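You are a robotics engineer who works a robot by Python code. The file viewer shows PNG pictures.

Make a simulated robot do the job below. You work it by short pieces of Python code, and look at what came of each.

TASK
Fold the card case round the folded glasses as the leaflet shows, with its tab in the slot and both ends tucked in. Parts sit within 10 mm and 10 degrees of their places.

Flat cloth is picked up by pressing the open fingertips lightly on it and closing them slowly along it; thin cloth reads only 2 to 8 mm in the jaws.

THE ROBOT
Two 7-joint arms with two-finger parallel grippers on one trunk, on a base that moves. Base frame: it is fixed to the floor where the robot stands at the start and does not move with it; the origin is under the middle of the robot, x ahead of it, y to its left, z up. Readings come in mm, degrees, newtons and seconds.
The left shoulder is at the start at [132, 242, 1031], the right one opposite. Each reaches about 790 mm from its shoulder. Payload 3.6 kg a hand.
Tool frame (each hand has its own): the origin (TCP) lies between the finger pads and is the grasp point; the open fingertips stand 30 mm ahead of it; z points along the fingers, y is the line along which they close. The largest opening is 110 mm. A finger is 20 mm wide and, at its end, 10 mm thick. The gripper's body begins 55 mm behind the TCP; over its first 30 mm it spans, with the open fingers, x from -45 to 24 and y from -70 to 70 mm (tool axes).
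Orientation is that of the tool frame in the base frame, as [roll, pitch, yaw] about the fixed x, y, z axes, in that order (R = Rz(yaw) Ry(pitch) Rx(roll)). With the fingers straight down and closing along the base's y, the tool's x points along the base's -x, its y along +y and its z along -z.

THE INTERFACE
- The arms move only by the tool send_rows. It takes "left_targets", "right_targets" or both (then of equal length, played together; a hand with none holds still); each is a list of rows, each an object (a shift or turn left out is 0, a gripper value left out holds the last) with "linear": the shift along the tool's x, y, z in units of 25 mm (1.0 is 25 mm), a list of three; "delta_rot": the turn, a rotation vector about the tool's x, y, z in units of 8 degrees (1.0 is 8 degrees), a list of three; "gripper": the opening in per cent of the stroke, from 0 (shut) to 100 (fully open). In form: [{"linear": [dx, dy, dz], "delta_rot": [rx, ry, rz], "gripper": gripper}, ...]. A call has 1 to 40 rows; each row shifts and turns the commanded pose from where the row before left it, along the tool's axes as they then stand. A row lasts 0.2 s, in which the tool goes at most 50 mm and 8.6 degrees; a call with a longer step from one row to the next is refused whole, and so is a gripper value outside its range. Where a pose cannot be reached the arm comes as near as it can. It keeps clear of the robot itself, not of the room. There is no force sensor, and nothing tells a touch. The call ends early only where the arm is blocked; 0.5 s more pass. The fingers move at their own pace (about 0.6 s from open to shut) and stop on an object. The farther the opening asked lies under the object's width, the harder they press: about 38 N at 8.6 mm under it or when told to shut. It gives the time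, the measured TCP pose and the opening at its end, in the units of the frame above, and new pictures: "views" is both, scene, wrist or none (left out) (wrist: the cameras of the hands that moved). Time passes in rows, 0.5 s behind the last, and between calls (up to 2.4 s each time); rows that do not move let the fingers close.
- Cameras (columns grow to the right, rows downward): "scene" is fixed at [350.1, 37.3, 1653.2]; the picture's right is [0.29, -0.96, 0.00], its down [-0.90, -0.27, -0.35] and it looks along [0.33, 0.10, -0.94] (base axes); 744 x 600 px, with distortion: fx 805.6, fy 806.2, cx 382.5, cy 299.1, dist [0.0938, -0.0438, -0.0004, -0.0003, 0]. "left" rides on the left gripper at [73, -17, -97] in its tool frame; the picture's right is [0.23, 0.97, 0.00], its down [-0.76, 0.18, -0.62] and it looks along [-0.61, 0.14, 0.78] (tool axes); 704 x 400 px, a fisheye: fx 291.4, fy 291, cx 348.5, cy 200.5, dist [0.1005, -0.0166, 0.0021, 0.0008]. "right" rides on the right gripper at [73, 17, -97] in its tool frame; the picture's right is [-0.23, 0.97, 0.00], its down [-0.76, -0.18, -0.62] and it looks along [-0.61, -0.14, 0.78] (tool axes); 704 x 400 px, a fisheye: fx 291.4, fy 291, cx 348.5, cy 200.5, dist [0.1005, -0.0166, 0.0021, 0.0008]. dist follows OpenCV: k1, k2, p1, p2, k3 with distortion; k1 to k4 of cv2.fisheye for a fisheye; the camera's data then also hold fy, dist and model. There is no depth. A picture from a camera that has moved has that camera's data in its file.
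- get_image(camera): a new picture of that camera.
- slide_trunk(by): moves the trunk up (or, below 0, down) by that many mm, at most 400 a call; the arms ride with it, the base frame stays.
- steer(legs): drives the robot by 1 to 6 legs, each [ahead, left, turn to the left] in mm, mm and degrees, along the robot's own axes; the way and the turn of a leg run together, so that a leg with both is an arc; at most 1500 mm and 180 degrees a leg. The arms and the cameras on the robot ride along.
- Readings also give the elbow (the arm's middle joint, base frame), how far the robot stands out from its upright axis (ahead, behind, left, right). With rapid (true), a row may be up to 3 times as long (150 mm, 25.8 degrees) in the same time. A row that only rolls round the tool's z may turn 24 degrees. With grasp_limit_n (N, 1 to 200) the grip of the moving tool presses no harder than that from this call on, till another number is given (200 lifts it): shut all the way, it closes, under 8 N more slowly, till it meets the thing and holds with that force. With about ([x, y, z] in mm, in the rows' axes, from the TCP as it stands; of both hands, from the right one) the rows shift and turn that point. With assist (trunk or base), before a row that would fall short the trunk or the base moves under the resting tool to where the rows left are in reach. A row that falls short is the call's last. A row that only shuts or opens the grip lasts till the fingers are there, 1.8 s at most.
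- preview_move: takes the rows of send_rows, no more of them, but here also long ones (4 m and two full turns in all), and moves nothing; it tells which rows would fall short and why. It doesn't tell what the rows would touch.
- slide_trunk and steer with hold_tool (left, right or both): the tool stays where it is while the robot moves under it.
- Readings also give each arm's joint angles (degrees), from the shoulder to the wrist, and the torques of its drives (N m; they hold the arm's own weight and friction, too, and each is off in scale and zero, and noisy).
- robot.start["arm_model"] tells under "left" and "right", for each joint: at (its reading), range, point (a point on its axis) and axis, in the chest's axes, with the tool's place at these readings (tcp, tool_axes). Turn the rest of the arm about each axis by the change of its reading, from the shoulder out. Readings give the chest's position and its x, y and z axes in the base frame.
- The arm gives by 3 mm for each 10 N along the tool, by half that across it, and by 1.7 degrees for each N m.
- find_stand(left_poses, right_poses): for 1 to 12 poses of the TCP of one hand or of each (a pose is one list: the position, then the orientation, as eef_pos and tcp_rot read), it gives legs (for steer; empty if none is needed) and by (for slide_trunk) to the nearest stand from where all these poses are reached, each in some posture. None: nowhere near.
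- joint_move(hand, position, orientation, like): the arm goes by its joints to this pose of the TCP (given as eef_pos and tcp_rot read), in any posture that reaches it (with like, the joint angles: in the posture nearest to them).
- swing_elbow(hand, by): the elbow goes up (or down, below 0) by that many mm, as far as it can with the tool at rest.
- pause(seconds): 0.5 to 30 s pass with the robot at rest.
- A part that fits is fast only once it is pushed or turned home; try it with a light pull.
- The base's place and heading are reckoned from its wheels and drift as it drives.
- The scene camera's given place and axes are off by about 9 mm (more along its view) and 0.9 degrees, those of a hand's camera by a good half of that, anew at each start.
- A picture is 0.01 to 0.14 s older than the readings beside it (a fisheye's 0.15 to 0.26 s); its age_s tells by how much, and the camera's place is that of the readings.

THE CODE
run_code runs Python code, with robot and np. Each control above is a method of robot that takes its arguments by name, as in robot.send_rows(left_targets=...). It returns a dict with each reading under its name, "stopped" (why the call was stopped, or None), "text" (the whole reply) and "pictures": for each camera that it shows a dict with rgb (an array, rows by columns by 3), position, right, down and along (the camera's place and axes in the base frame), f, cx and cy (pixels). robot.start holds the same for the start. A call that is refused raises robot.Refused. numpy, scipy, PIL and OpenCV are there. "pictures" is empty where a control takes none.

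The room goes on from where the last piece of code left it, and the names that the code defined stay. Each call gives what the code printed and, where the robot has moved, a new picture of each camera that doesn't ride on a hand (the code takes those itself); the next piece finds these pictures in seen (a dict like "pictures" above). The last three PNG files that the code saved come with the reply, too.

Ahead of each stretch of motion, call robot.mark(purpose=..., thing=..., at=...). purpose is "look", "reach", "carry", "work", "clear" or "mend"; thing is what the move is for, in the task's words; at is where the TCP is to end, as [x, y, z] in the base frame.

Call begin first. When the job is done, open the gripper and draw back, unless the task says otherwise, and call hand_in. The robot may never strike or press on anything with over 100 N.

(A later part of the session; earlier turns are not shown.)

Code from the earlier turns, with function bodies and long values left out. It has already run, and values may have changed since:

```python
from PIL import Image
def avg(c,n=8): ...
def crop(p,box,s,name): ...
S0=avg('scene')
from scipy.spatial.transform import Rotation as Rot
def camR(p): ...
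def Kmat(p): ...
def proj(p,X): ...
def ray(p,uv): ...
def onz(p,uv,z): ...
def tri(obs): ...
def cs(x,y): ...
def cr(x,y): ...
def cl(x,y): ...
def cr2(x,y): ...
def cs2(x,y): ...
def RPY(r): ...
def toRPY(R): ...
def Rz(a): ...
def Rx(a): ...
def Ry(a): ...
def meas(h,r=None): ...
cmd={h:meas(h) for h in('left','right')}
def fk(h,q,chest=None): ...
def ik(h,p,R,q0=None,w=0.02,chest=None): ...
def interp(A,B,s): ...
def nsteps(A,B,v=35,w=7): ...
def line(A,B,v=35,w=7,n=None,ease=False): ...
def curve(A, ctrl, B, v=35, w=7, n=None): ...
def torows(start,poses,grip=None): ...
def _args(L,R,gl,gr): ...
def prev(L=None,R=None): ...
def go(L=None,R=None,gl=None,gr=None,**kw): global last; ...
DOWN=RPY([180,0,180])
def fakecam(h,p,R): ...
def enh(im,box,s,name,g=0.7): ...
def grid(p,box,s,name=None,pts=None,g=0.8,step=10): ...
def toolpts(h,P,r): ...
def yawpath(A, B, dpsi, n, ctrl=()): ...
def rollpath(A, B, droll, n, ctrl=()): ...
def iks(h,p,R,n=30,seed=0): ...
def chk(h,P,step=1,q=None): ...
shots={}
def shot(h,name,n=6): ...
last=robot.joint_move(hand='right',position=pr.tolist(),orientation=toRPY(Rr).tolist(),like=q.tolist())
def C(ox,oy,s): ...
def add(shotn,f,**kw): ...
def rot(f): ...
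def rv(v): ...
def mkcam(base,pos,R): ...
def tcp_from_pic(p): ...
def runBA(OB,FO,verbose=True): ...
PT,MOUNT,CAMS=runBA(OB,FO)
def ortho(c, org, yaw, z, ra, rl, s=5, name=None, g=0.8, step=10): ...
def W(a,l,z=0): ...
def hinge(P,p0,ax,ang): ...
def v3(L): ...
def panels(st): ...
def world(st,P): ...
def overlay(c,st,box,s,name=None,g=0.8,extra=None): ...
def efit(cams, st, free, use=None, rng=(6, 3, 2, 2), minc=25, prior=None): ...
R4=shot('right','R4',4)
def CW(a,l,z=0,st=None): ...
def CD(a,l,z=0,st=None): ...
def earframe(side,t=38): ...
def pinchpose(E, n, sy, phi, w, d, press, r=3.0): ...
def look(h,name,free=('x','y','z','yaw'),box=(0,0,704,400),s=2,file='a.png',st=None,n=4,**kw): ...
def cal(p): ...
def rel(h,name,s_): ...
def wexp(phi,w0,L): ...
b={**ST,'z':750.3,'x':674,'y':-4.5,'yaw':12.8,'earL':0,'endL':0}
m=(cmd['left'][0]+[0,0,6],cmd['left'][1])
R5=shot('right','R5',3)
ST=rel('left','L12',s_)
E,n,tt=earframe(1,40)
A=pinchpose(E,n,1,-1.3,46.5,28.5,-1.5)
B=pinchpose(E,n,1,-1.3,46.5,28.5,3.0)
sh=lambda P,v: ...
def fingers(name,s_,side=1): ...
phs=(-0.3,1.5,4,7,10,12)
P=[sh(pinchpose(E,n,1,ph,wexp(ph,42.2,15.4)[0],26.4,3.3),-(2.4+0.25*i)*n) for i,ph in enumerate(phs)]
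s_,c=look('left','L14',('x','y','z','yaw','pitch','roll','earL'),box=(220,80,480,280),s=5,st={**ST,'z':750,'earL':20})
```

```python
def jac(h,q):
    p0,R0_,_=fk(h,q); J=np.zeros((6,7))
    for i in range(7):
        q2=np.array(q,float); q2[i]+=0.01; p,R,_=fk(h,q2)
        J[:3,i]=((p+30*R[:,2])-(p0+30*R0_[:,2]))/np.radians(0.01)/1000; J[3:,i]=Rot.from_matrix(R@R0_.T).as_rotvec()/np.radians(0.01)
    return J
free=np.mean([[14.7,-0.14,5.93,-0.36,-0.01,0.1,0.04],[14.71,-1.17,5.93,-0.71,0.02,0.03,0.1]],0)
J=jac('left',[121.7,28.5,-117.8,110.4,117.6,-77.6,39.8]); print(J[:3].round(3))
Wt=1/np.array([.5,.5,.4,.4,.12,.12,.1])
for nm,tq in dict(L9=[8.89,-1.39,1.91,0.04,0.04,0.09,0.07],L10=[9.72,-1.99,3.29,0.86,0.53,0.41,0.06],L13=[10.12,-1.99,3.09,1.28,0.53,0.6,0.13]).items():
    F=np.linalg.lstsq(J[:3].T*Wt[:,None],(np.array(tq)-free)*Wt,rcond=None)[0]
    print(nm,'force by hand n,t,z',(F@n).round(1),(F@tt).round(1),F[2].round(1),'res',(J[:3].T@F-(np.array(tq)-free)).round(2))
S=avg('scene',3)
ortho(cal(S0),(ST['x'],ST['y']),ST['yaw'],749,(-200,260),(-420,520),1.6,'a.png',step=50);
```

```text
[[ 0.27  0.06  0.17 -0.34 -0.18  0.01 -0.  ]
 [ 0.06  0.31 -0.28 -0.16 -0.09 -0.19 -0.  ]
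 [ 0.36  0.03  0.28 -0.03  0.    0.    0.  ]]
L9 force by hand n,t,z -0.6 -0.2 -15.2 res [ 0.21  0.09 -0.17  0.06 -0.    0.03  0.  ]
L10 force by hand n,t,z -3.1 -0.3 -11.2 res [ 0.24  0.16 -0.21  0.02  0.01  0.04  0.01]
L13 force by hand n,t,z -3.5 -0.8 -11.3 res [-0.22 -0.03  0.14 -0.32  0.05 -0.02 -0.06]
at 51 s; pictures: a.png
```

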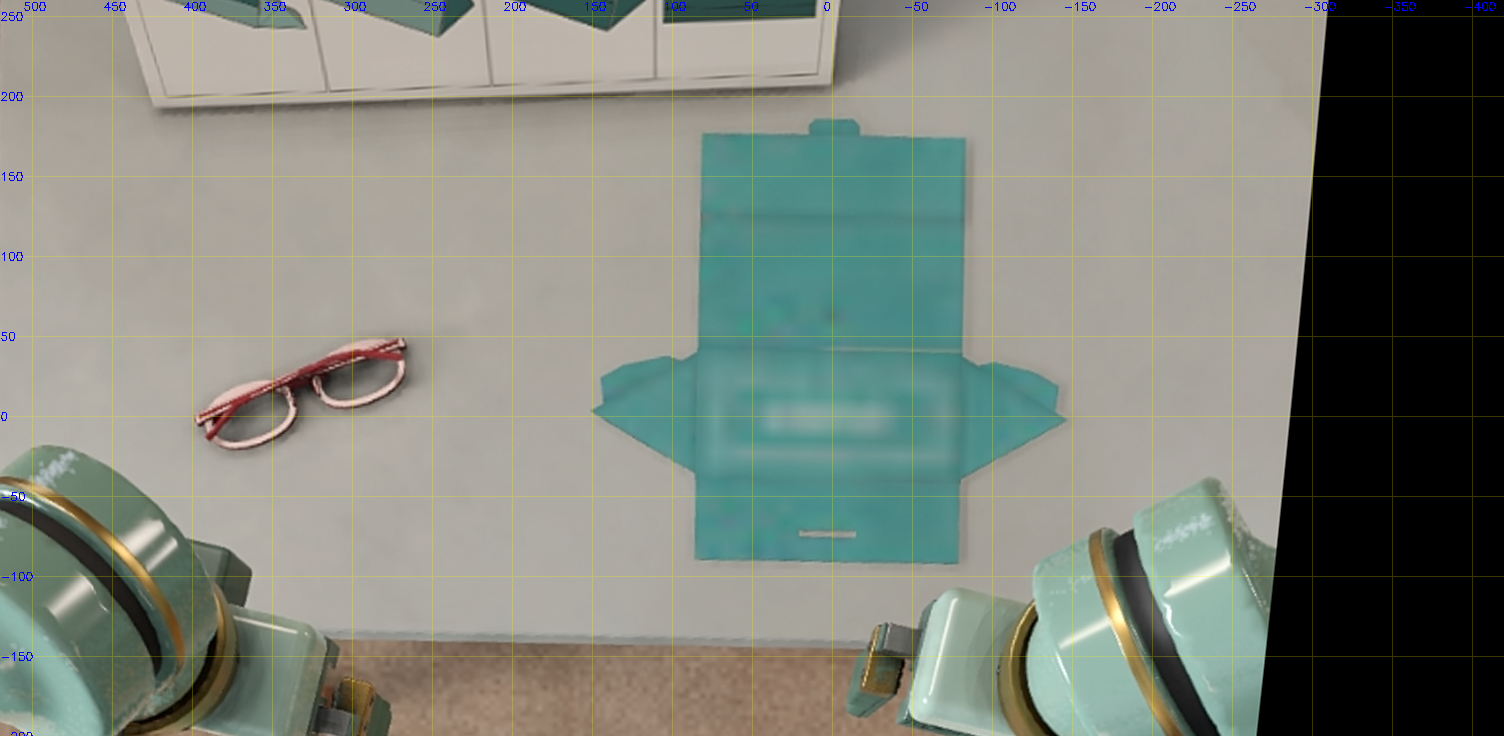

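```python
ST.update(x=671.9,y=-6.9,yaw=13.7)
gam=np.radians(19); u=CD(np.sin(gam),np.cos(gam)); Tp=CW(0,149)
A=pinchpose(Tp,u,1,-0.8,80,75.3,-4)
m=(cmd['left'][0]+[0,0,9],cmd['left'][1])
robot.mark(purpose='reach',thing='left end of the card case',at=A[0].tolist())
P=[m]+curve(m,[A[0]+[0,0,16]],A,n=9)+[A]*2
prev(L=P+[pinchpose(Tp,u,1,ph,72,75,3) for ph in(10,20,30,40)])
go(L=P,gl=[None]*4+[45,55,65,75,80,80])
s_,c=look('left','L15',('x','y','z','yaw','pitch','roll'),box=(200,60,520,280),s=4.5,st={**ST,'z':750})
def fing(name,s_):
    p=shots[name]; a,R=tcp_from_pic(p); w=p['w']
    Rc=Rz(s_['yaw'])@Ry(s_.get('pitch',0))@Rx(s_.get('roll',0)); o=np.array([s_['x'],s_['y'],s_['z']])
    print('pad corners in card frame',[(Rc.T@(a+R@[sx*10,sy*w/2,30]-o)).round(1).tolist() for sy in(-1,1) for sx in(-1,1)])
fing('L15',s_)
```

```text
every row is in reach
left at [635.  102.6 782.8] err [ 1.6 -0.5 -1.8] [-0.1  0.1  0.1] w 79.4 q [126.8, 25.9, -123.0, 114.6, 116.4, -71.0, 83.5] tq [13.57, 0.02, 5.59, -0.41, -0.01, 0.07, 0.0]
t 53.0 chest [304.8, -80.5, 1037.8]
fit n [261] med 0.12 {'x': 671.43, 'y': -5.61, 'z': 750.96, 'yaw': 13.69, 'pitch': 0.48, 'roll': 0.07}
pad corners in card frame [[-13.5, 73.7, 4.7], [-32.4, 80.1, 4.6], [12.1, 148.8, 3.7], [-6.8, 155.3, 3.6]]
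at 53 s; pictures: scene, a.png
```

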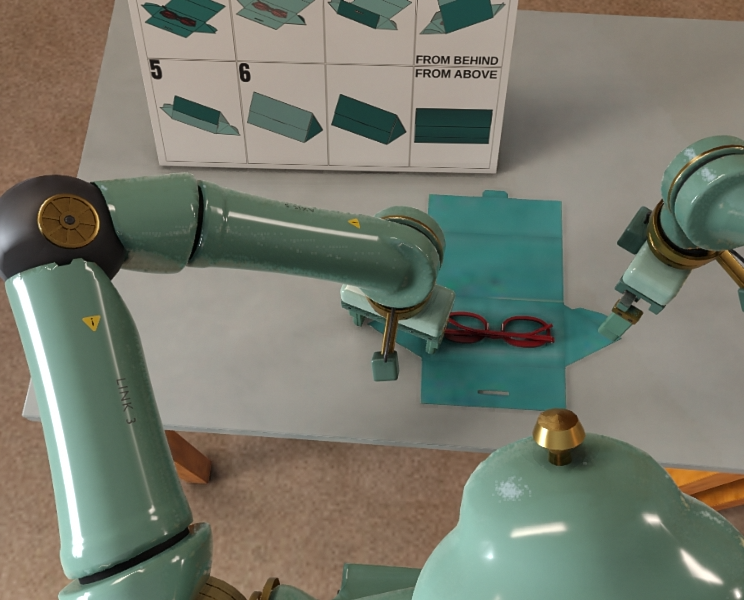

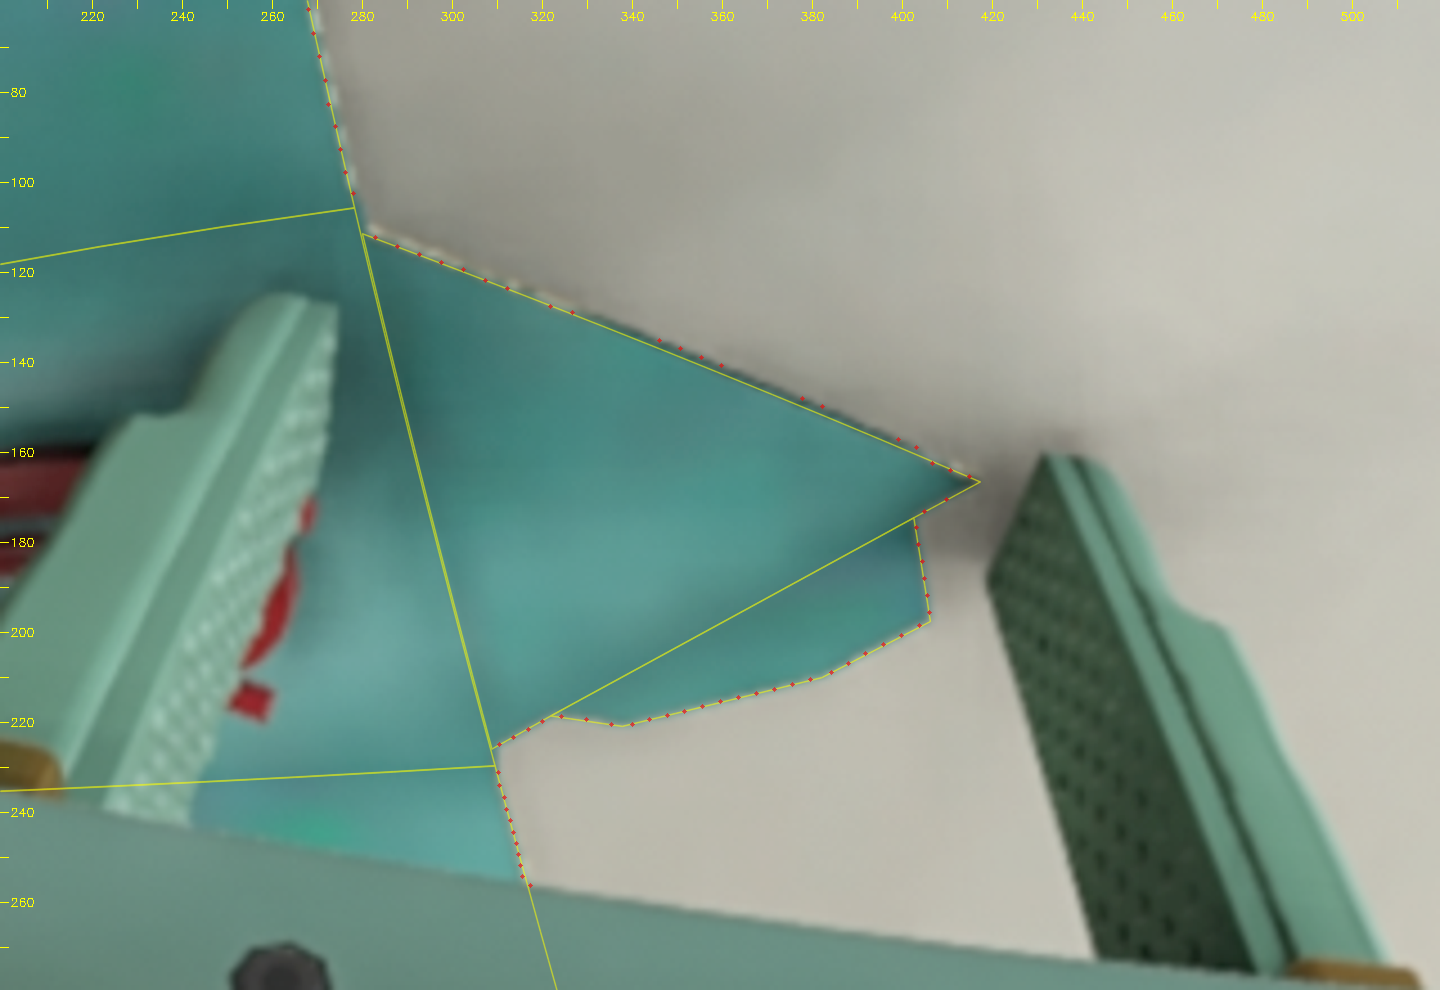

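```python
ST['z']=751.16+1.0; ST['x']-=1.2; ST['y']+=0.6
Tp=CW(0,149)
B=pinchpose(Tp,u,1,-0.8,79,75.6,2.6)
robot.mark(purpose='work',thing='left end of the card case',at=B[0].tolist())
B2=sh(pinchpose(Tp,u,1,-0.75,75.5,75.6,2.6),-0.3*u)
go(L=[B,B,B,B2,sh(B2,-0.3*u),sh(B2,-0.4*u)],gl=[None,None,None,64],grasp_limit_n=5)
s_,c=look('left','L16',('x','y','z','yaw','pitch','roll'),box=(200,60,520,280),s=4.5,st={**ST,'z':750}); fing('L16',s_)
w0=last['left_gripper_width']
if 72<w0<78:
    P=[sh(pinchpose(Tp,u,1,ph,wexp(ph,w0,70)[0],75.6,2.8),-(0.9+0.15*i)*u) for i,ph in enumerate((0,1.5,3.5,6))]
    go(L=P+[P[-1]]*2)
    s_,c=look('left','L17',('x','y','z','yaw','pitch','roll','endL'),box=(200,60,520,280),s=4.5,st={**s_,'endL':4},file='b.png'); fing('L17',s_)
```

```text
left at [633.8 102.8 780.9] err [1.9 2.3 1.8] [-0.1 -0.2  0.1] w 74.7 q [126.5, 25.6, -123.1, 114.8, 115.5, -70.7, 84.1] tq [9.81, -1.59, 4.06, 0.59, 0.33, 0.53, 0.01]
t 54.3 chest [304.3, -80.3, 1037.9]
fit n [255] med 0.12 {'x': 671.1, 'y': -4.71, 'z': 750.2, 'yaw': 13.48, 'pitch': 0.29, 'roll': -0.05}
pad corners in card frame [[-13.8, 73.9, 2.0], [-32.7, 80.3, 1.8], [10.2, 144.7, 1.1], [-8.8, 151.1, 1.0]]
left at [630.9  95.9 784.8] err [-0.5  0.3  1. ] [-0.7 -0.3  0.1] w 63.5 q [129.1, 20.2, -124.8, 115.0, 116.3, -73.9, 90.1] tq [11.86, 0.31, 2.74, -0.22, 0.04, -0.42, 0.07]
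t 57.5 chest [304.4, -80.9, 1037.8]
fit n [240] med 0.12 {'x': 670.68, 'y': -4.93, 'z': 751.62, 'yaw': 13.25, 'pitch': 0.26, 'roll': -0.15, 'endL': 0.94}
pad corners in card frame [[-13.3, 75.8, 2.8], [-32.3, 82.1, 2.5], [6.7, 135.8, 8.9], [-12.3, 142.1, 8.7]]
at 57 s; pictures: scene, a.png, b.png
```

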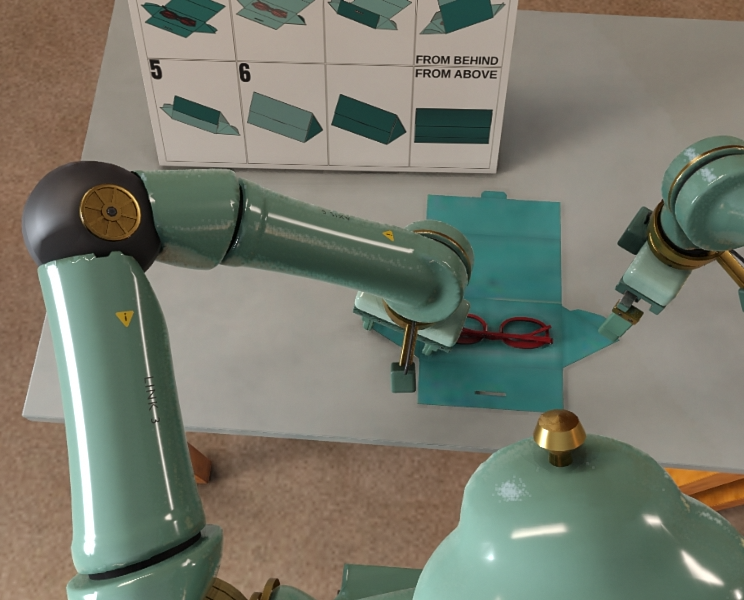

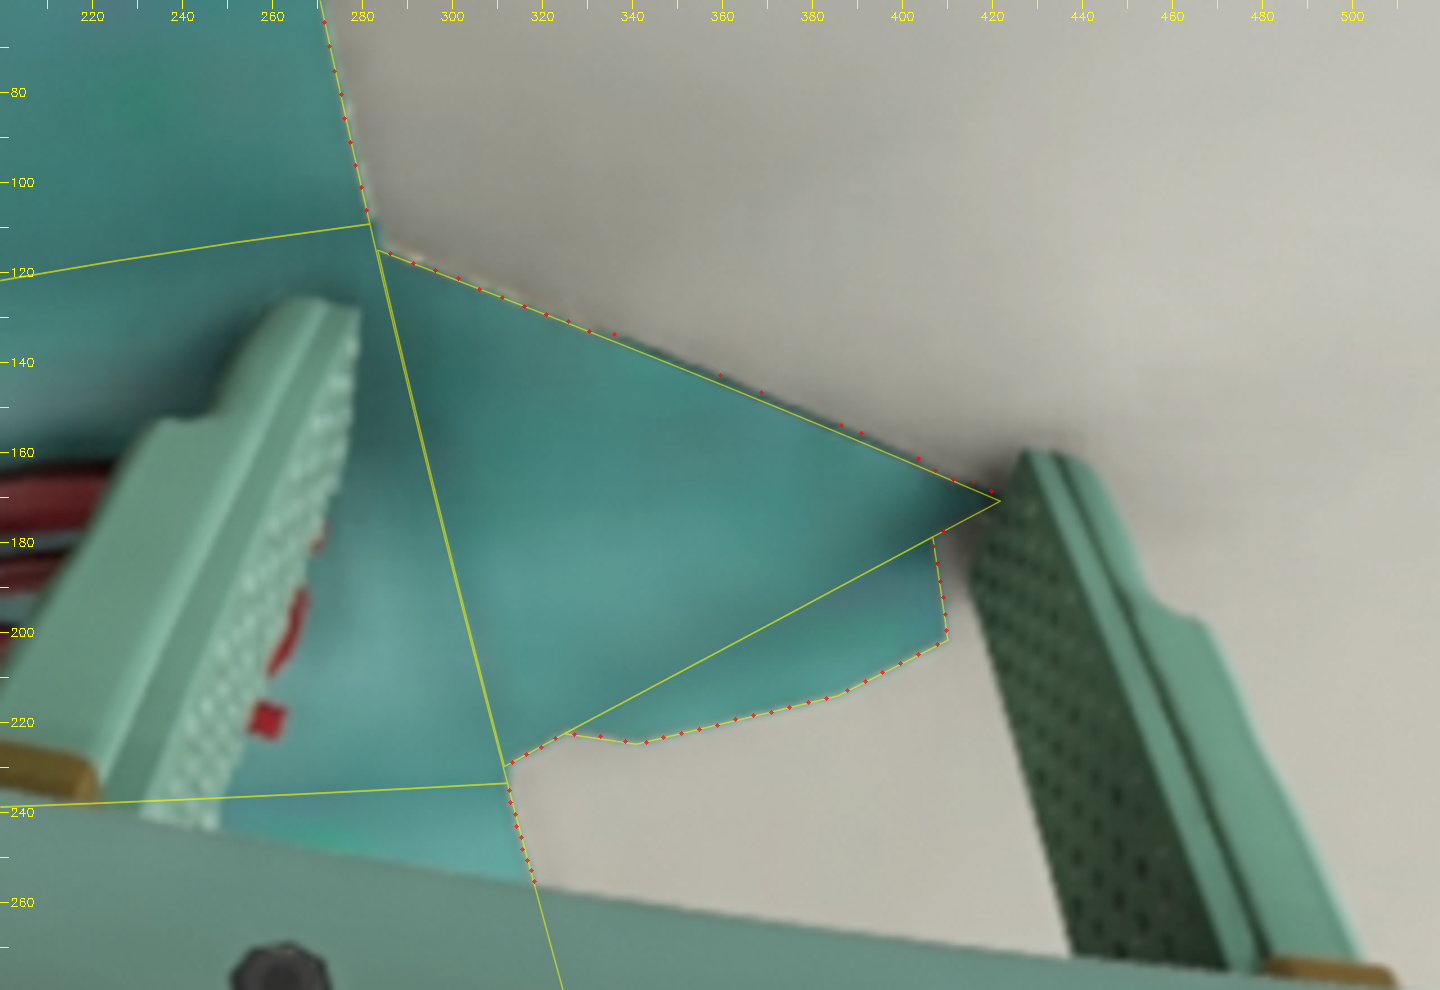

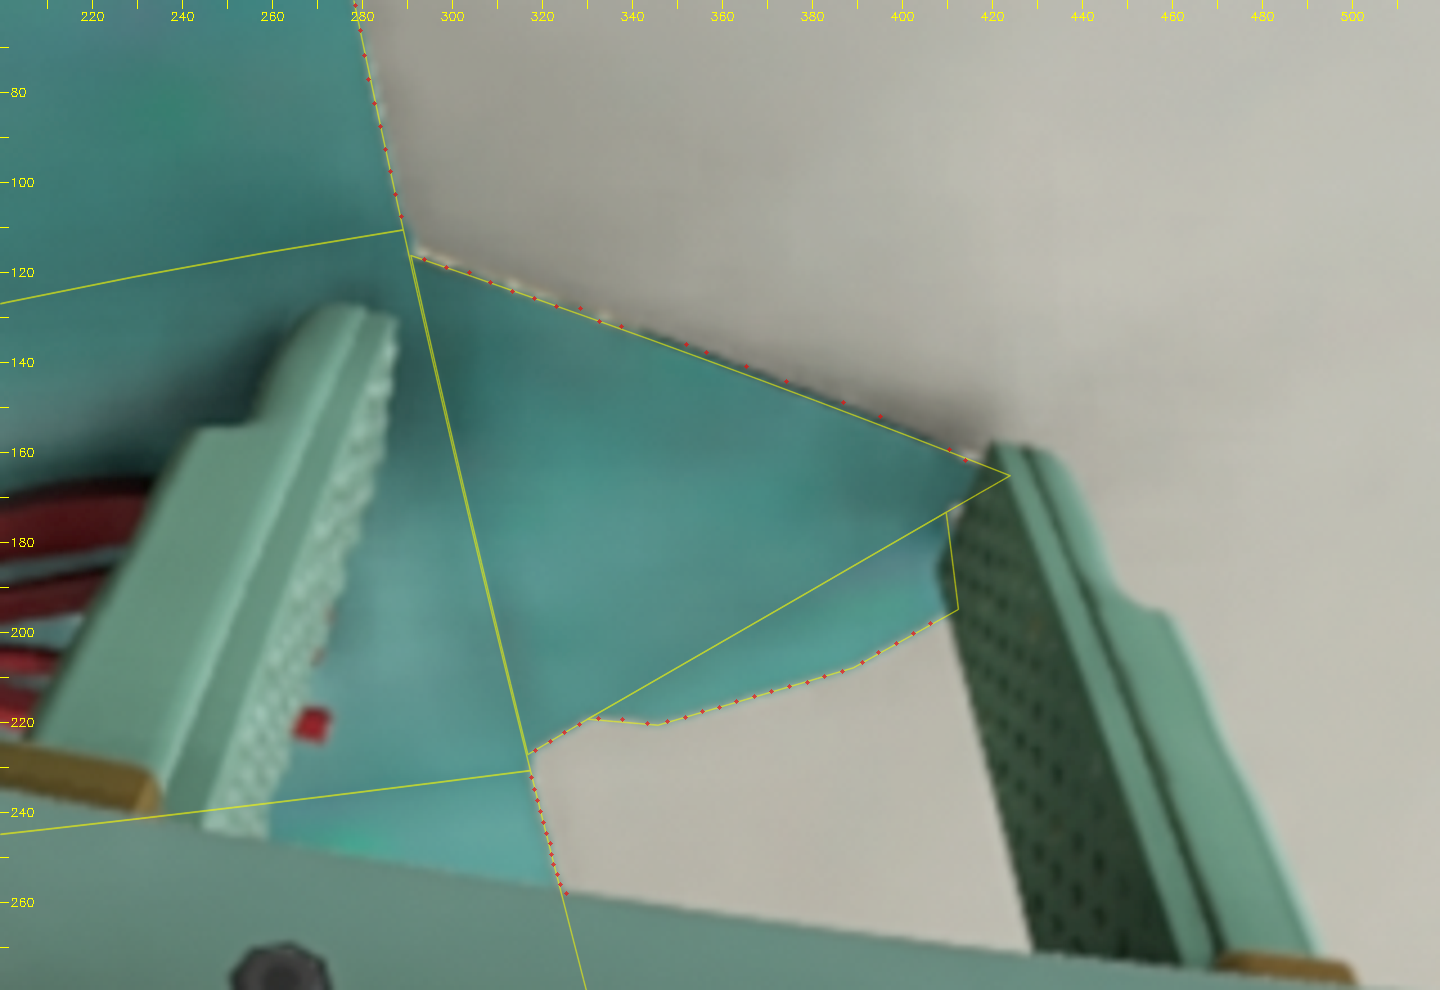

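```python
tgt=(cmd['left'][0]+[0,0,60]+CD(10,-25),Rz(ST['yaw'])@DOWN)
robot.mark(purpose='clear',thing='card case',at=tgt[0].tolist())
go(L=curve(cmd['left'],[cmd['left'][0]+[0,0,45]],tgt,n=4),gl=[None,None,90,90],grasp_limit_n=200)
b0=np.array(last['robot x, y, heading'])
def after_steer(b0):
    b1=np.array(last['robot x, y, heading']); O=Rz(b1[2]-b0[2])
    for h in cmd:
        p,R=cmd[h]; cmd[h]=(O@(p-[b0[0],b0[1],0])+[b1[0],b1[1],0],O@R); m=meas(h)
        print(h,(m[0]-cmd[h][0]).round(1),np.degrees(Rot.from_matrix(m[1]@cmd[h][1].T).as_rotvec()).round(1))
robot.mark(purpose='reach',thing='card case',at=(tgt[0]-140*CD(1,0)).tolist())
last=robot.steer(legs=[[-140,0,0]]); print(last['text']); after_steer(b0)
last=robot.pause(seconds=0.5)
shot('left','L18'); shot('right','R6'); shot('scene','S2')
grid(shots['L18'],(0,0,704,400),2,'a.png',step=20); grid(shots['R6'],(0,0,704,400),2,'b.png',step=20);
```

```text
left at [646.1  73.2 842.3] err [-1.  -0.5 -1.5] [-0.  -0.   0.2] w 89.6 q [135.9, 19.7, -121.6, 111.5, 129.3, -73.1, 101.0] tq [13.4, 0.45, 5.43, -1.67, -0.02, 0.16, -0.01]
t 58.6 chest [304.7, -80.5, 1037.8]
t: 60.2
left_eef_pos: [511.4, 42.7, 842.5]
left_tcp_rot: [179.9, 0.2, -166.2]
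left_gripper_width: 89.6
left_joint angles: [136.0, 19.8, -121.6, 111.6, 129.2, -73.1, 100.9]
left_joint torques: [12.96, 0.06, 4.97, -2.16, 0.0, 0.16, 0.06]
left_elbow: [382.7, 271.3, 1155.6]
right_eef_pos: [594.3, -165.8, 869.8]
right_tcp_rot: [179.9, 0.3, -107.9]
right_gripper_width: 109.9
right_joint angles: [123.4, 37.2, -103.6, 109.6, 130.2, -98.2, 41.2]
right_joint torques: [13.68, -1.75, 4.65, -2.28, 0.06, 0.06, -0.14]
right_elbow: [530.0, -445.9, 1095.4]
trunk travel left (down, up): [-151.0, 612.0]
robot x, y, heading: [58.3, -137.7, 12.7]
stands out: [578.0, 277.0, 392.0, 475.0]
chest position: [171.6, -112.9, 1037.9]
chest axes: [[0.9258, 0.2149, -0.3111], [-0.2261, 0.9741, 0.0], [0.303, 0.0703, 0.9504]]
left [-1.4  5.1 -1.3] [ 0.1 -0.2  0.5]
right [ 2.   5.8 -0.2] [0.3 0.  0.3]
at 61 s; pictures: scene, a.png, b.png
```

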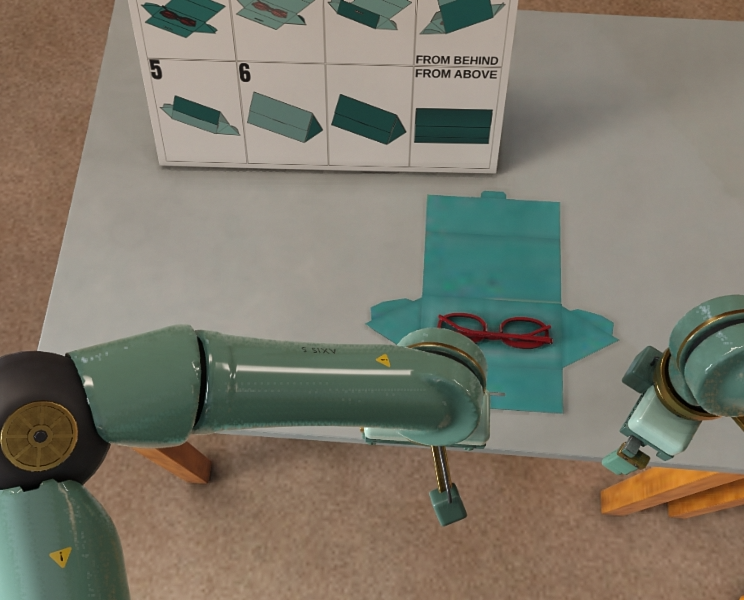

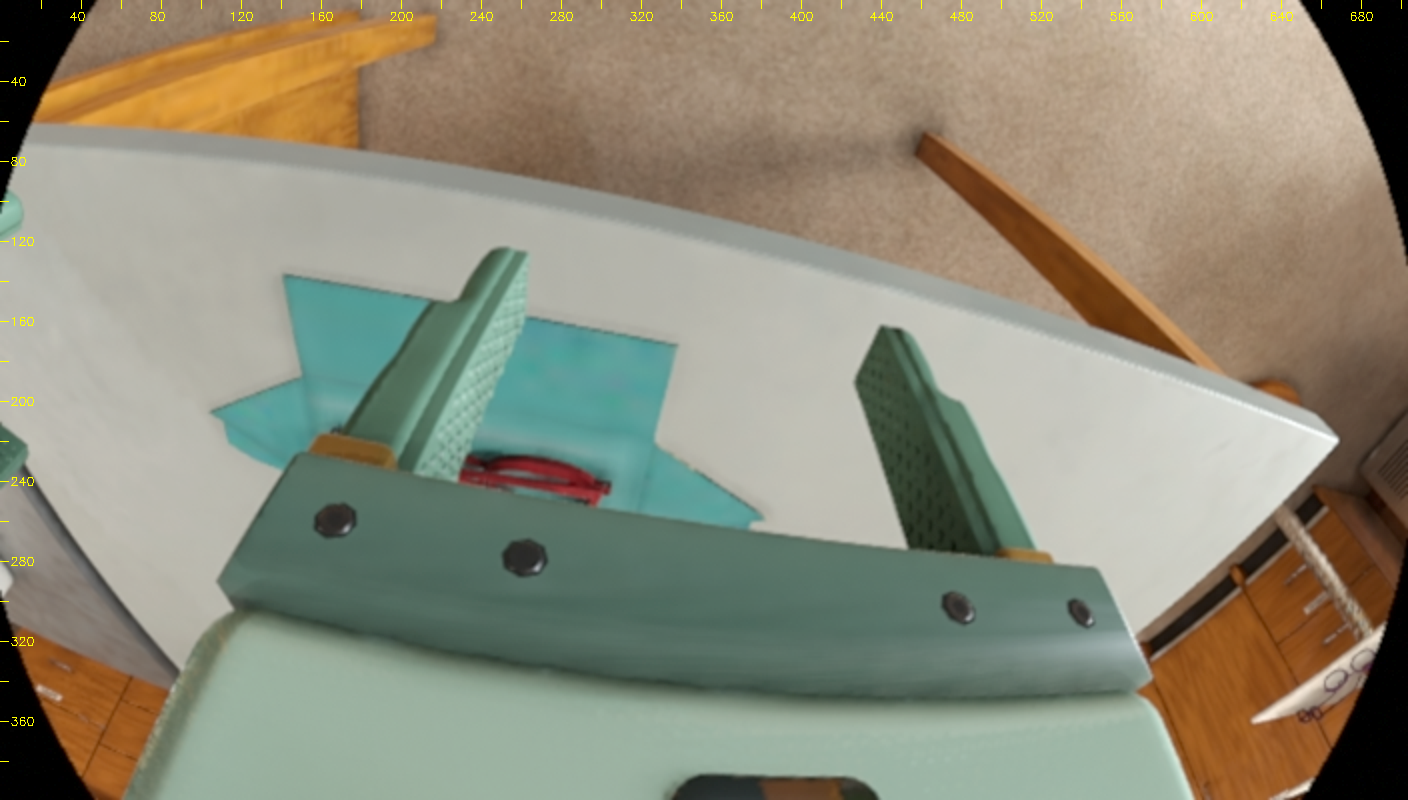

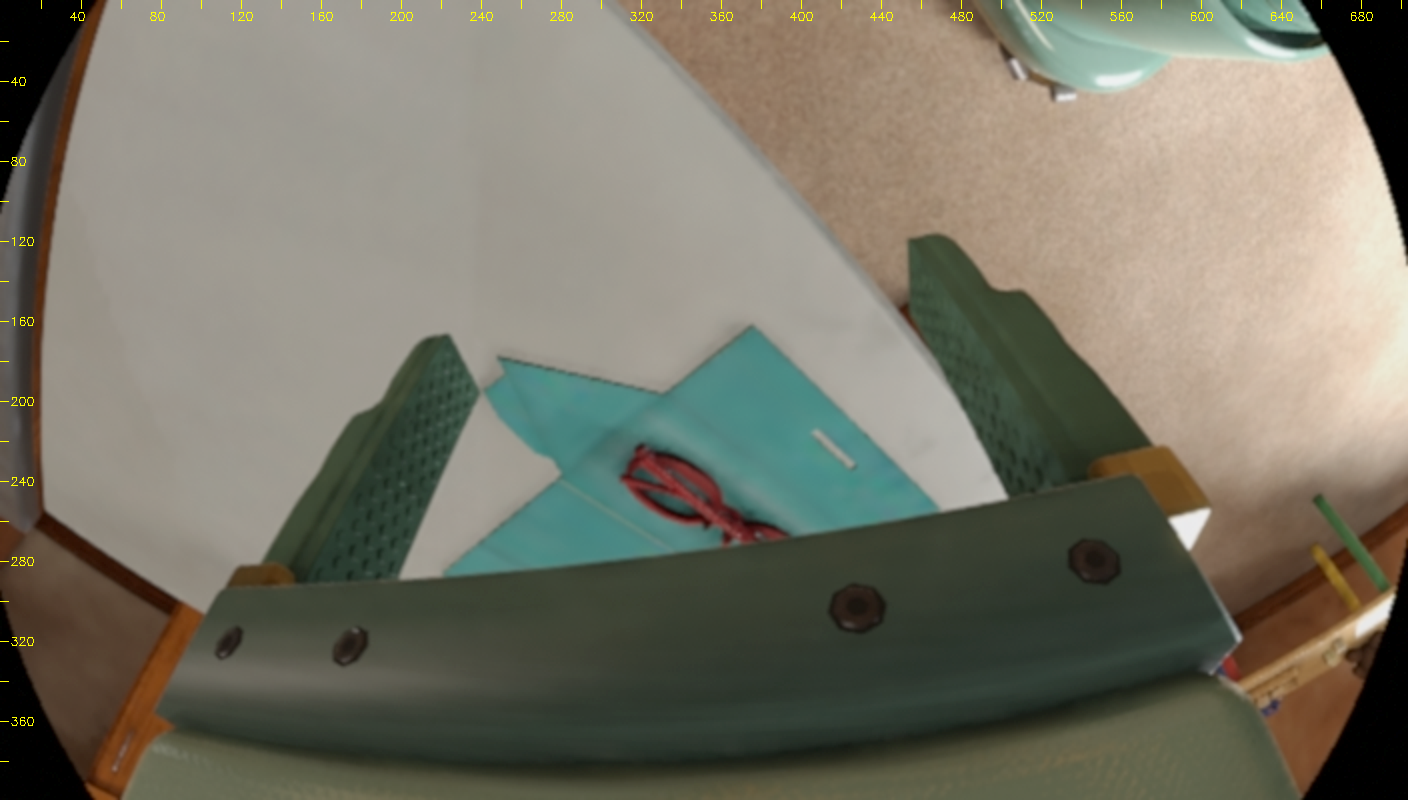

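```python
for h,nm in(('left','L18'),('right','R6')):
    a=tcp_from_pic(shots[nm]); m=meas(h); print(a[0],m[0],cmd[h][0],toRPY(a[1]),toRPY(cmd[h][1]))
    cmd[h]=(cmd[h][0]+[0.3,5.4,0],Rz(0.4)@cmd[h][1])
b={'x':669,'y':-3,'z':750,'yaw':12.5}
sL,_=efit(cal(shots['L18']),b,['x','y','z','yaw'],rng=(10,6,3,2)); sR,_=efit(cal(shots['R6']),b,['x','y','z','yaw'],rng=(10,6,3,2))
sS,_=efit(cal(shots['S2']),b,['x','y','z','yaw']); sS,_=efit(cal(shots['S2']),b,['x','y','yaw'])
Image.fromarray(np.vstack([ortho(cal(shots['L18']),(sL['x'],sL['y']),sL['yaw'],sL['z']-0.5,(-165,-80),(-200,200),4),ortho(cal(shots['R6']),(sR['x'],sR['y']),sR['yaw'],sR['z']-0.5,(-165,-80),(-200,200),4),ortho(cal(shots['S2']),(sS['x'],sS['y']),sS['yaw'],749.5,(-165,45),(-200,200),4)])).save('a.png')
```

```text
[513.01  43.21 843.82] [512.2  42.9 842.5] [512.81  37.64 843.84] [-179.97    0.18 -166.14] [-180.     0.  -166.7]
[ 594.9  -166.35  870.39] [ 595.2 -166.2  870.6] [ 592.28 -171.63  870.  ] [ 179.8     0.35 -107.84] [-180.     0.  -108.2]
fit n [173] med 0.15 {'x': 668.74, 'y': -2.27, 'z': 750.45, 'yaw': 13.38}
fit n [219] med 0.13 {'x': 668.57, 'y': -3.27, 'z': 749.75, 'yaw': 13.48}
fit n [340] med 0.13 {'x': 666.35, 'y': -3.36, 'z': 751.27, 'yaw': 13.31}
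fit n [340] med 0.16 {'x': 666.83, 'y': -3.45, 'yaw': 13.31}
at 61 s; pictures: a.png
```

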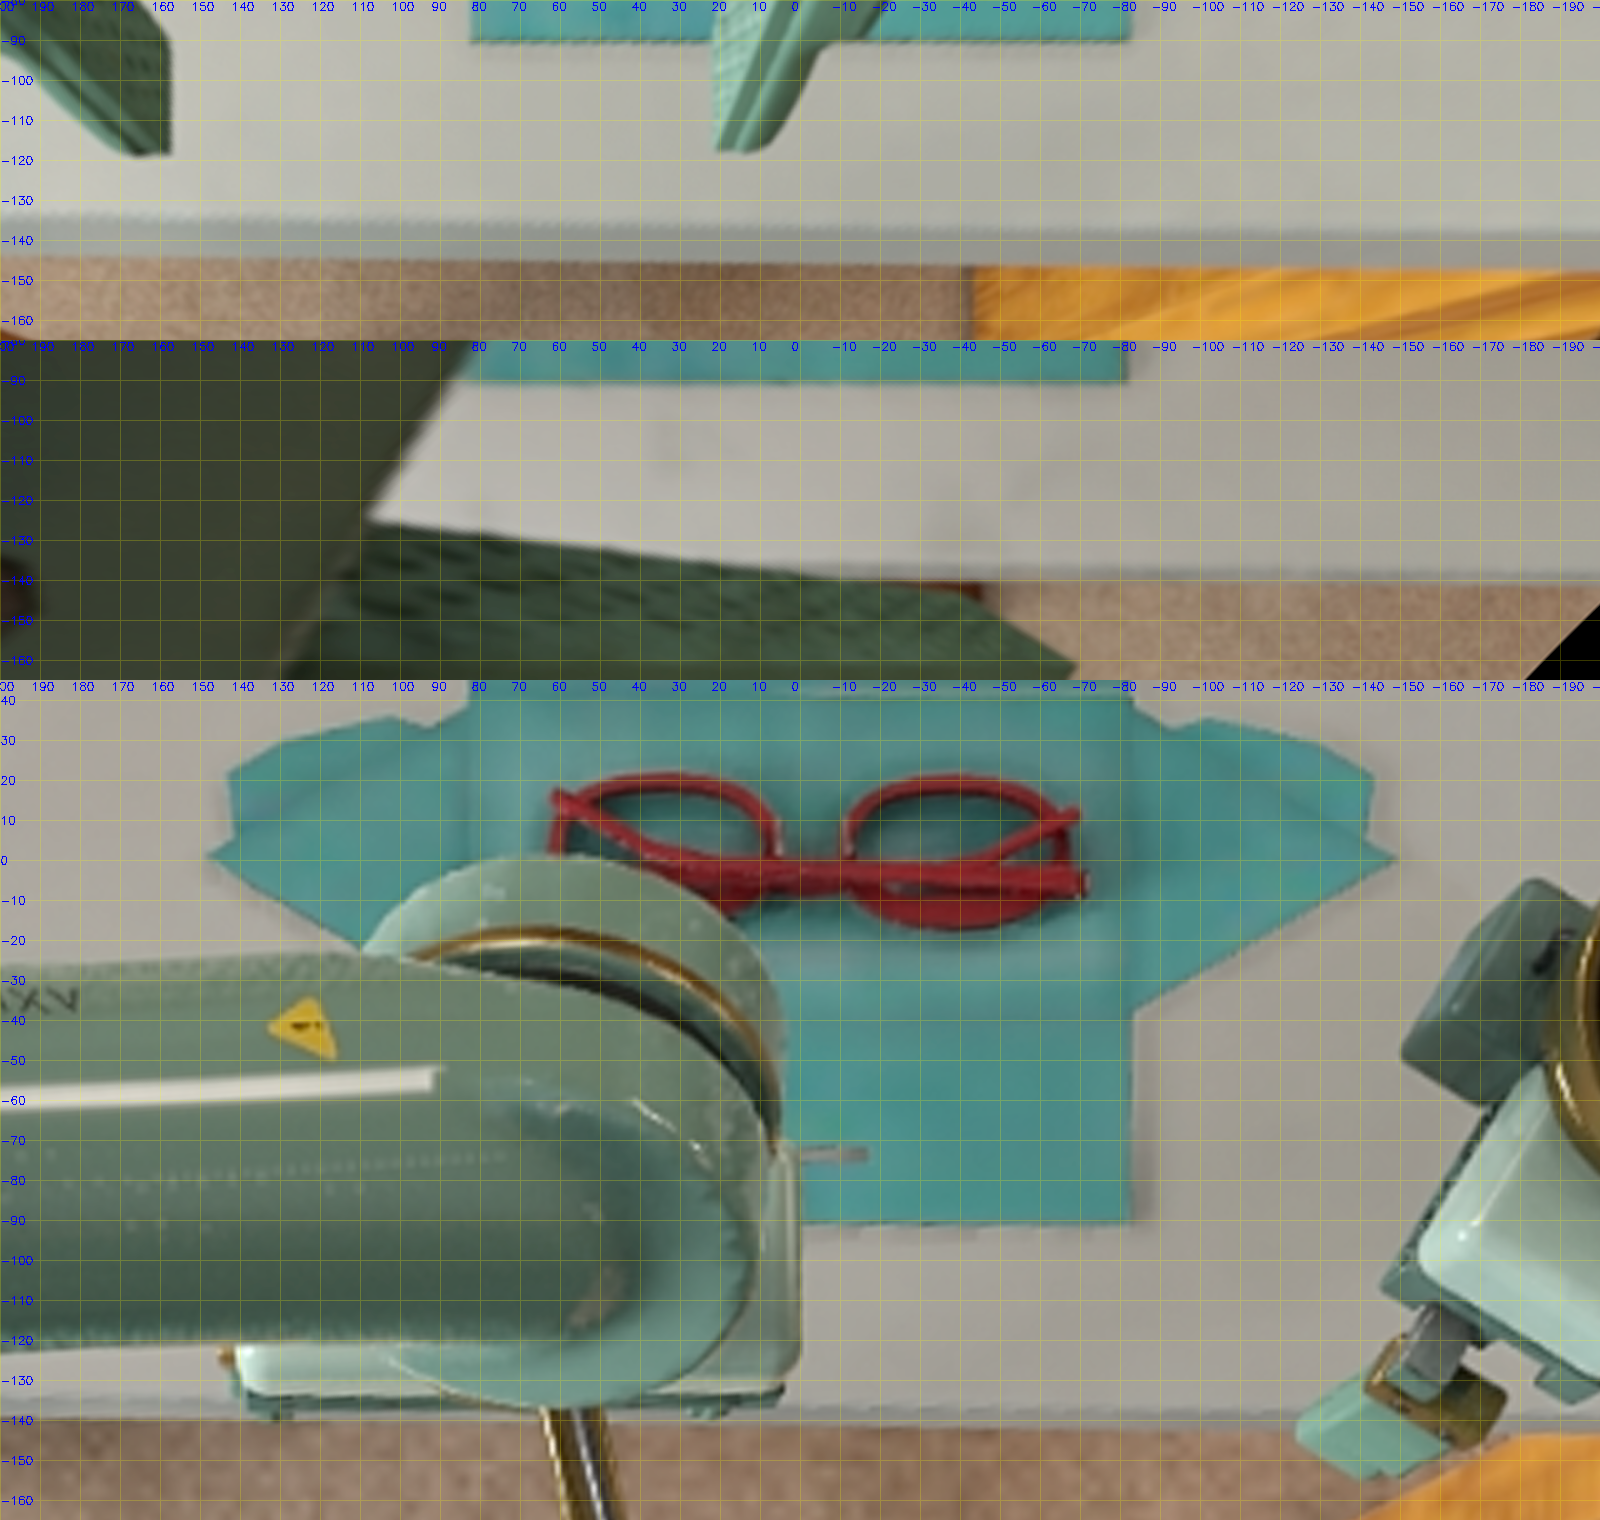

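```python
c_=CAMS['S']; CAMS['S']=mkcam(c_,c_['position']+[2.3,0.6,-1.2],camR(c_))
ST=dict(x=668.65,y=-2.8,z=750.1,yaw=13.43)
TO=CW(-135.8,0); TO[2]=750.1; TY=12.8
def T(X,Y,z=0): return TO+Rz(TY)@np.array([X,Y,0.])+[0,0,z]
def TD(X,Y,z=0): return Rz(TY)@np.array([X,Y,z],float)
def toT(p): return Rz(-TY)@(np.array(p)-TO)
def stT(s): return toT([s['x'],s['y'],s['z']]).round(1), round((s['yaw']-TY+180)%360-180,2)
def ori(head,tilt,roll=0): return Rz(TY+head)@Ry(-tilt)@DOWN@Rz(roll)
TIP=31.5
def dragpath(st0,XY1,yaw1,H0,n,early=0.7):
    # H0: hand pose that presses on the card at st0; card goes to table place XY1, table yaw yaw1 (unwrapped from st0)
    c0=np.array([st0['x'],st0['y'],0]); c1=T(*XY1)*[1,1,0]; dy=TY+yaw1-st0['yaw']; out=[]
    for i in range(1,n+1):
        s=i/n; s1=0.75*s+0.25*(0.5-0.5*np.cos(np.pi*s)); s2=0.5-0.5*np.cos(np.pi*min(1,s/early))
        O=Rz(dy*s1); out.append((c0+(c1-c0)*s2+O@(H0[0]-c0),O@H0[1]))
    return out
H0=(CW(-60,0,TIP-2.8),Rz(ST['yaw'])@DOWN)
PA=curve(cmd['left'],[H0[0]+[-10,5,55]],H0,n=7)
PB=dragpath(ST,(66,-50),-150,H0,30)
WR=(T(35,-230,135),ori(90,30))
PR=curve(cmd['right'],[],WR,n=8)
prev(L=PA+[H0]+PB,R=PR)
chk('left',PB,6)
```

```text
every row is in reach
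[ 120.    3. -120.   80.  130.  -76.   87.] 0.0 0.0
[ 118.    8. -115.   84.  126.  -80.   64.] 0.0 0.0
[ 115.   10. -110.   86.  123.  -85.   35.] 0.0 0.0
[ 110.    9. -104.   81.  121.  -91.    1.] 0.0 0.0
[106.   4. -99.  69. 120. -97. -34.] 0.0 0.0
[ 103.   -0.  -95.   61.  119. -100.  -58.] 0.0 0.0
at 61 s; pictures: scene
```

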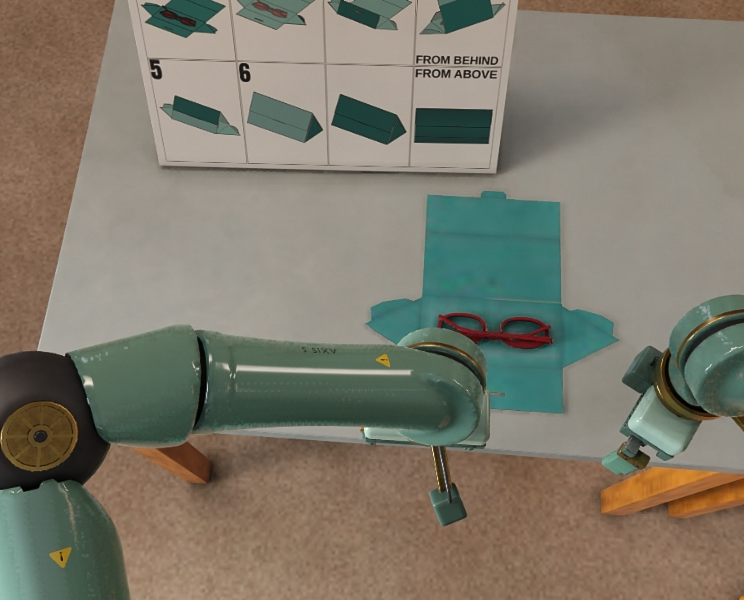

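```python
robot.mark(purpose='reach',thing='card case',at=H0[0].tolist())
go(L=PA+[H0],R=PR,gr=14)
robot.mark(purpose='work',thing='card case',at=PB[-1][0].tolist())
go(L=PB[:16])
def moved(st,A,B):
    O=B[1]@A[1].T; p=B[0]+O@(np.array([st['x'],st['y'],A[0][2]])-A[0]); o=dict(st); o.update(x=p[0],y=p[1],yaw=st['yaw']+np.degrees(np.arctan2(O[1,0],O[0,0]))); return o
ex=moved(ST,H0,PB[15]); c=cal(shot('scene','S3',3)); s_,e=efit(c,ex,['x','y','yaw'],rng=(8,4,2,2)); print(stT(ex),stT(s_))
overlay(c,s_,(300,200,744,600),3,'a.png');
```

```text
left at [608.7 -16.3 781.7] err [-1.6  0.4  2.9] [0.1 0.  0.4] w 89.4 q [120.8, 2.8, -119.8, 79.4, 130.9, -76.2, 91.1] tq [13.76, 0.3, 3.11, -1.83, -0.2, -0.03, 0.11]
right at [ 624.5 -250.   882.7] err [ 2.9  0.9 -2.4] [0.1 0.1 0.1] w 14.5 q [105.9, 63.8, -84.2, 107.6, 137.8, -87.0, -23.1] tq [12.78, -0.93, 5.14, -1.08, 0.5, 0.28, -0.08]
t 62.7 chest [171.8, -112.4, 1038.0]
left at [595.3  -4.6 780.8] err [-1.4 -0.4  2. ] [ 0.3 -0.6  0.1] w 89.5 q [112.0, 9.9, -106.7, 84.9, 120.7, -88.5, 19.3] tq [12.93, -1.26, 5.0, -0.71, 0.14, 0.49, -0.14]
t 66.2 chest [170.2, -112.9, 1038.2]
fit n [11] med 0.23 {'x': 627.54, 'y': -62.33, 'yaw': -68.28}
(array([ 75.3, -43.1,   0. ]), np.float64(-80.42)) (array([ 82.5, -47.4,   0. ]), np.float64(-81.08))
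at 66 s; pictures: scene, a.png
```

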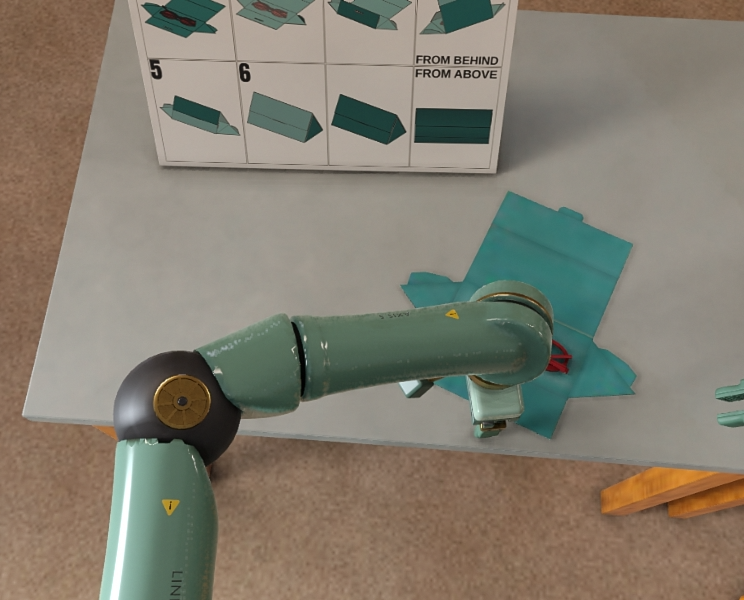

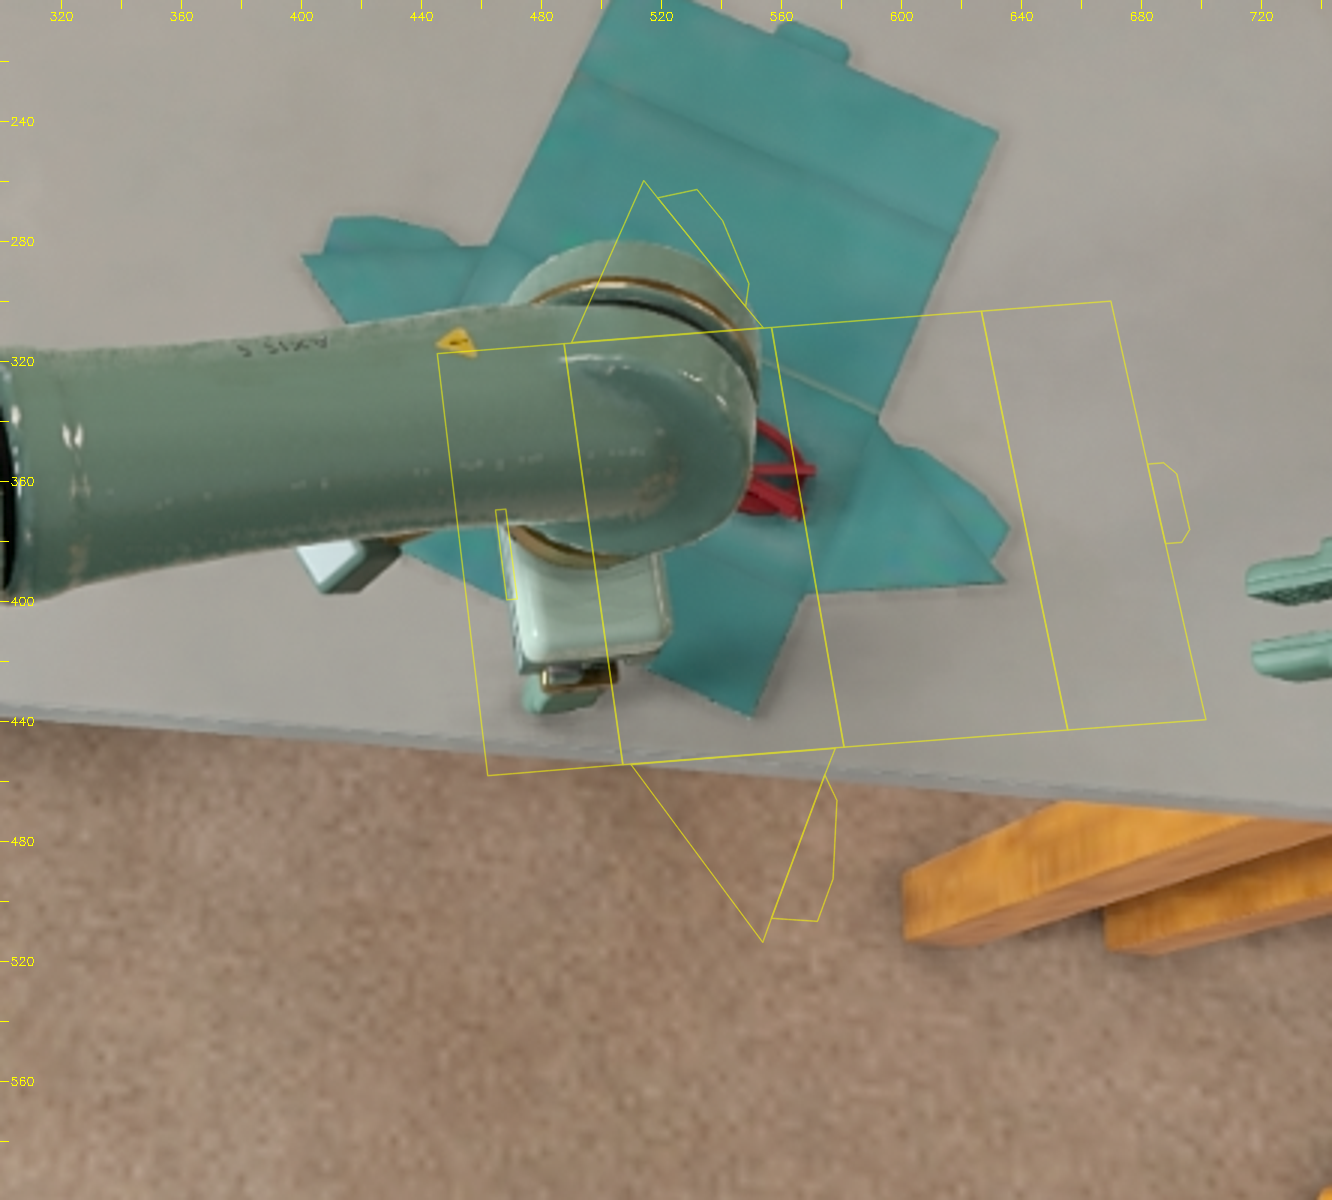

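```python
def guess(c,pairs,z=750.1):
    A=np.array([a for a,_ in pairs],float); B=onz(c,[u for _,u in pairs],z)[:,:2]
    a0=A-A.mean(0); b0=B-B.mean(0); th=np.degrees(np.arctan2((a0[:,0]*b0[:,1]-a0[:,1]*b0[:,0]).sum(),(a0*b0).sum()))
    o=B.mean(0)-Rz(th)[:2,:2]@A.mean(0); return dict(x=o[0],y=o[1],z=z,yaw=th)
s_,e=efit(c,guess(c,[((0,149),(400,284)),((0,-149),(635,393)),((175,-82),(632,243))]),['x','y','yaw']); print(stT(s_)); ST=s_
s_,c=look('left','L19',('x','y','z','yaw','pitch','roll'),st=ST); fing('L19',s_)
def force(h,tq0,J=None):
    J=jac(h,last[h+'_joint angles']); return np.linalg.lstsq(J[:3].T*Wt[:,None],(np.array(last[h+'_joint torques'])-tq0)*Wt,rcond=None)[0]
print(tcp_from_pic(shots['L19'])[0],cmd['left'][0])
```

```text
fit n [334] med 0.18 {'x': 669.08, 'y': -30.12, 'yaw': -9.39}
(array([130.2, -25.2,   0. ]), np.float64(-22.19))
fit n [225] med 0.18 {'x': 668.59, 'y': -32.17, 'z': 753.79, 'yaw': -10.44, 'pitch': 0.48, 'roll': -0.76}
pad corners in card frame [[-106.3, -18.1, -3.3], [-117.2, -1.3, -3.2], [-31.2, 30.4, -0.8], [-42.0, 47.2, -0.7]]
[597.87  -4.55 782.18] [596.72  -4.23 778.8 ]
at 66 s; pictures: a.png
```

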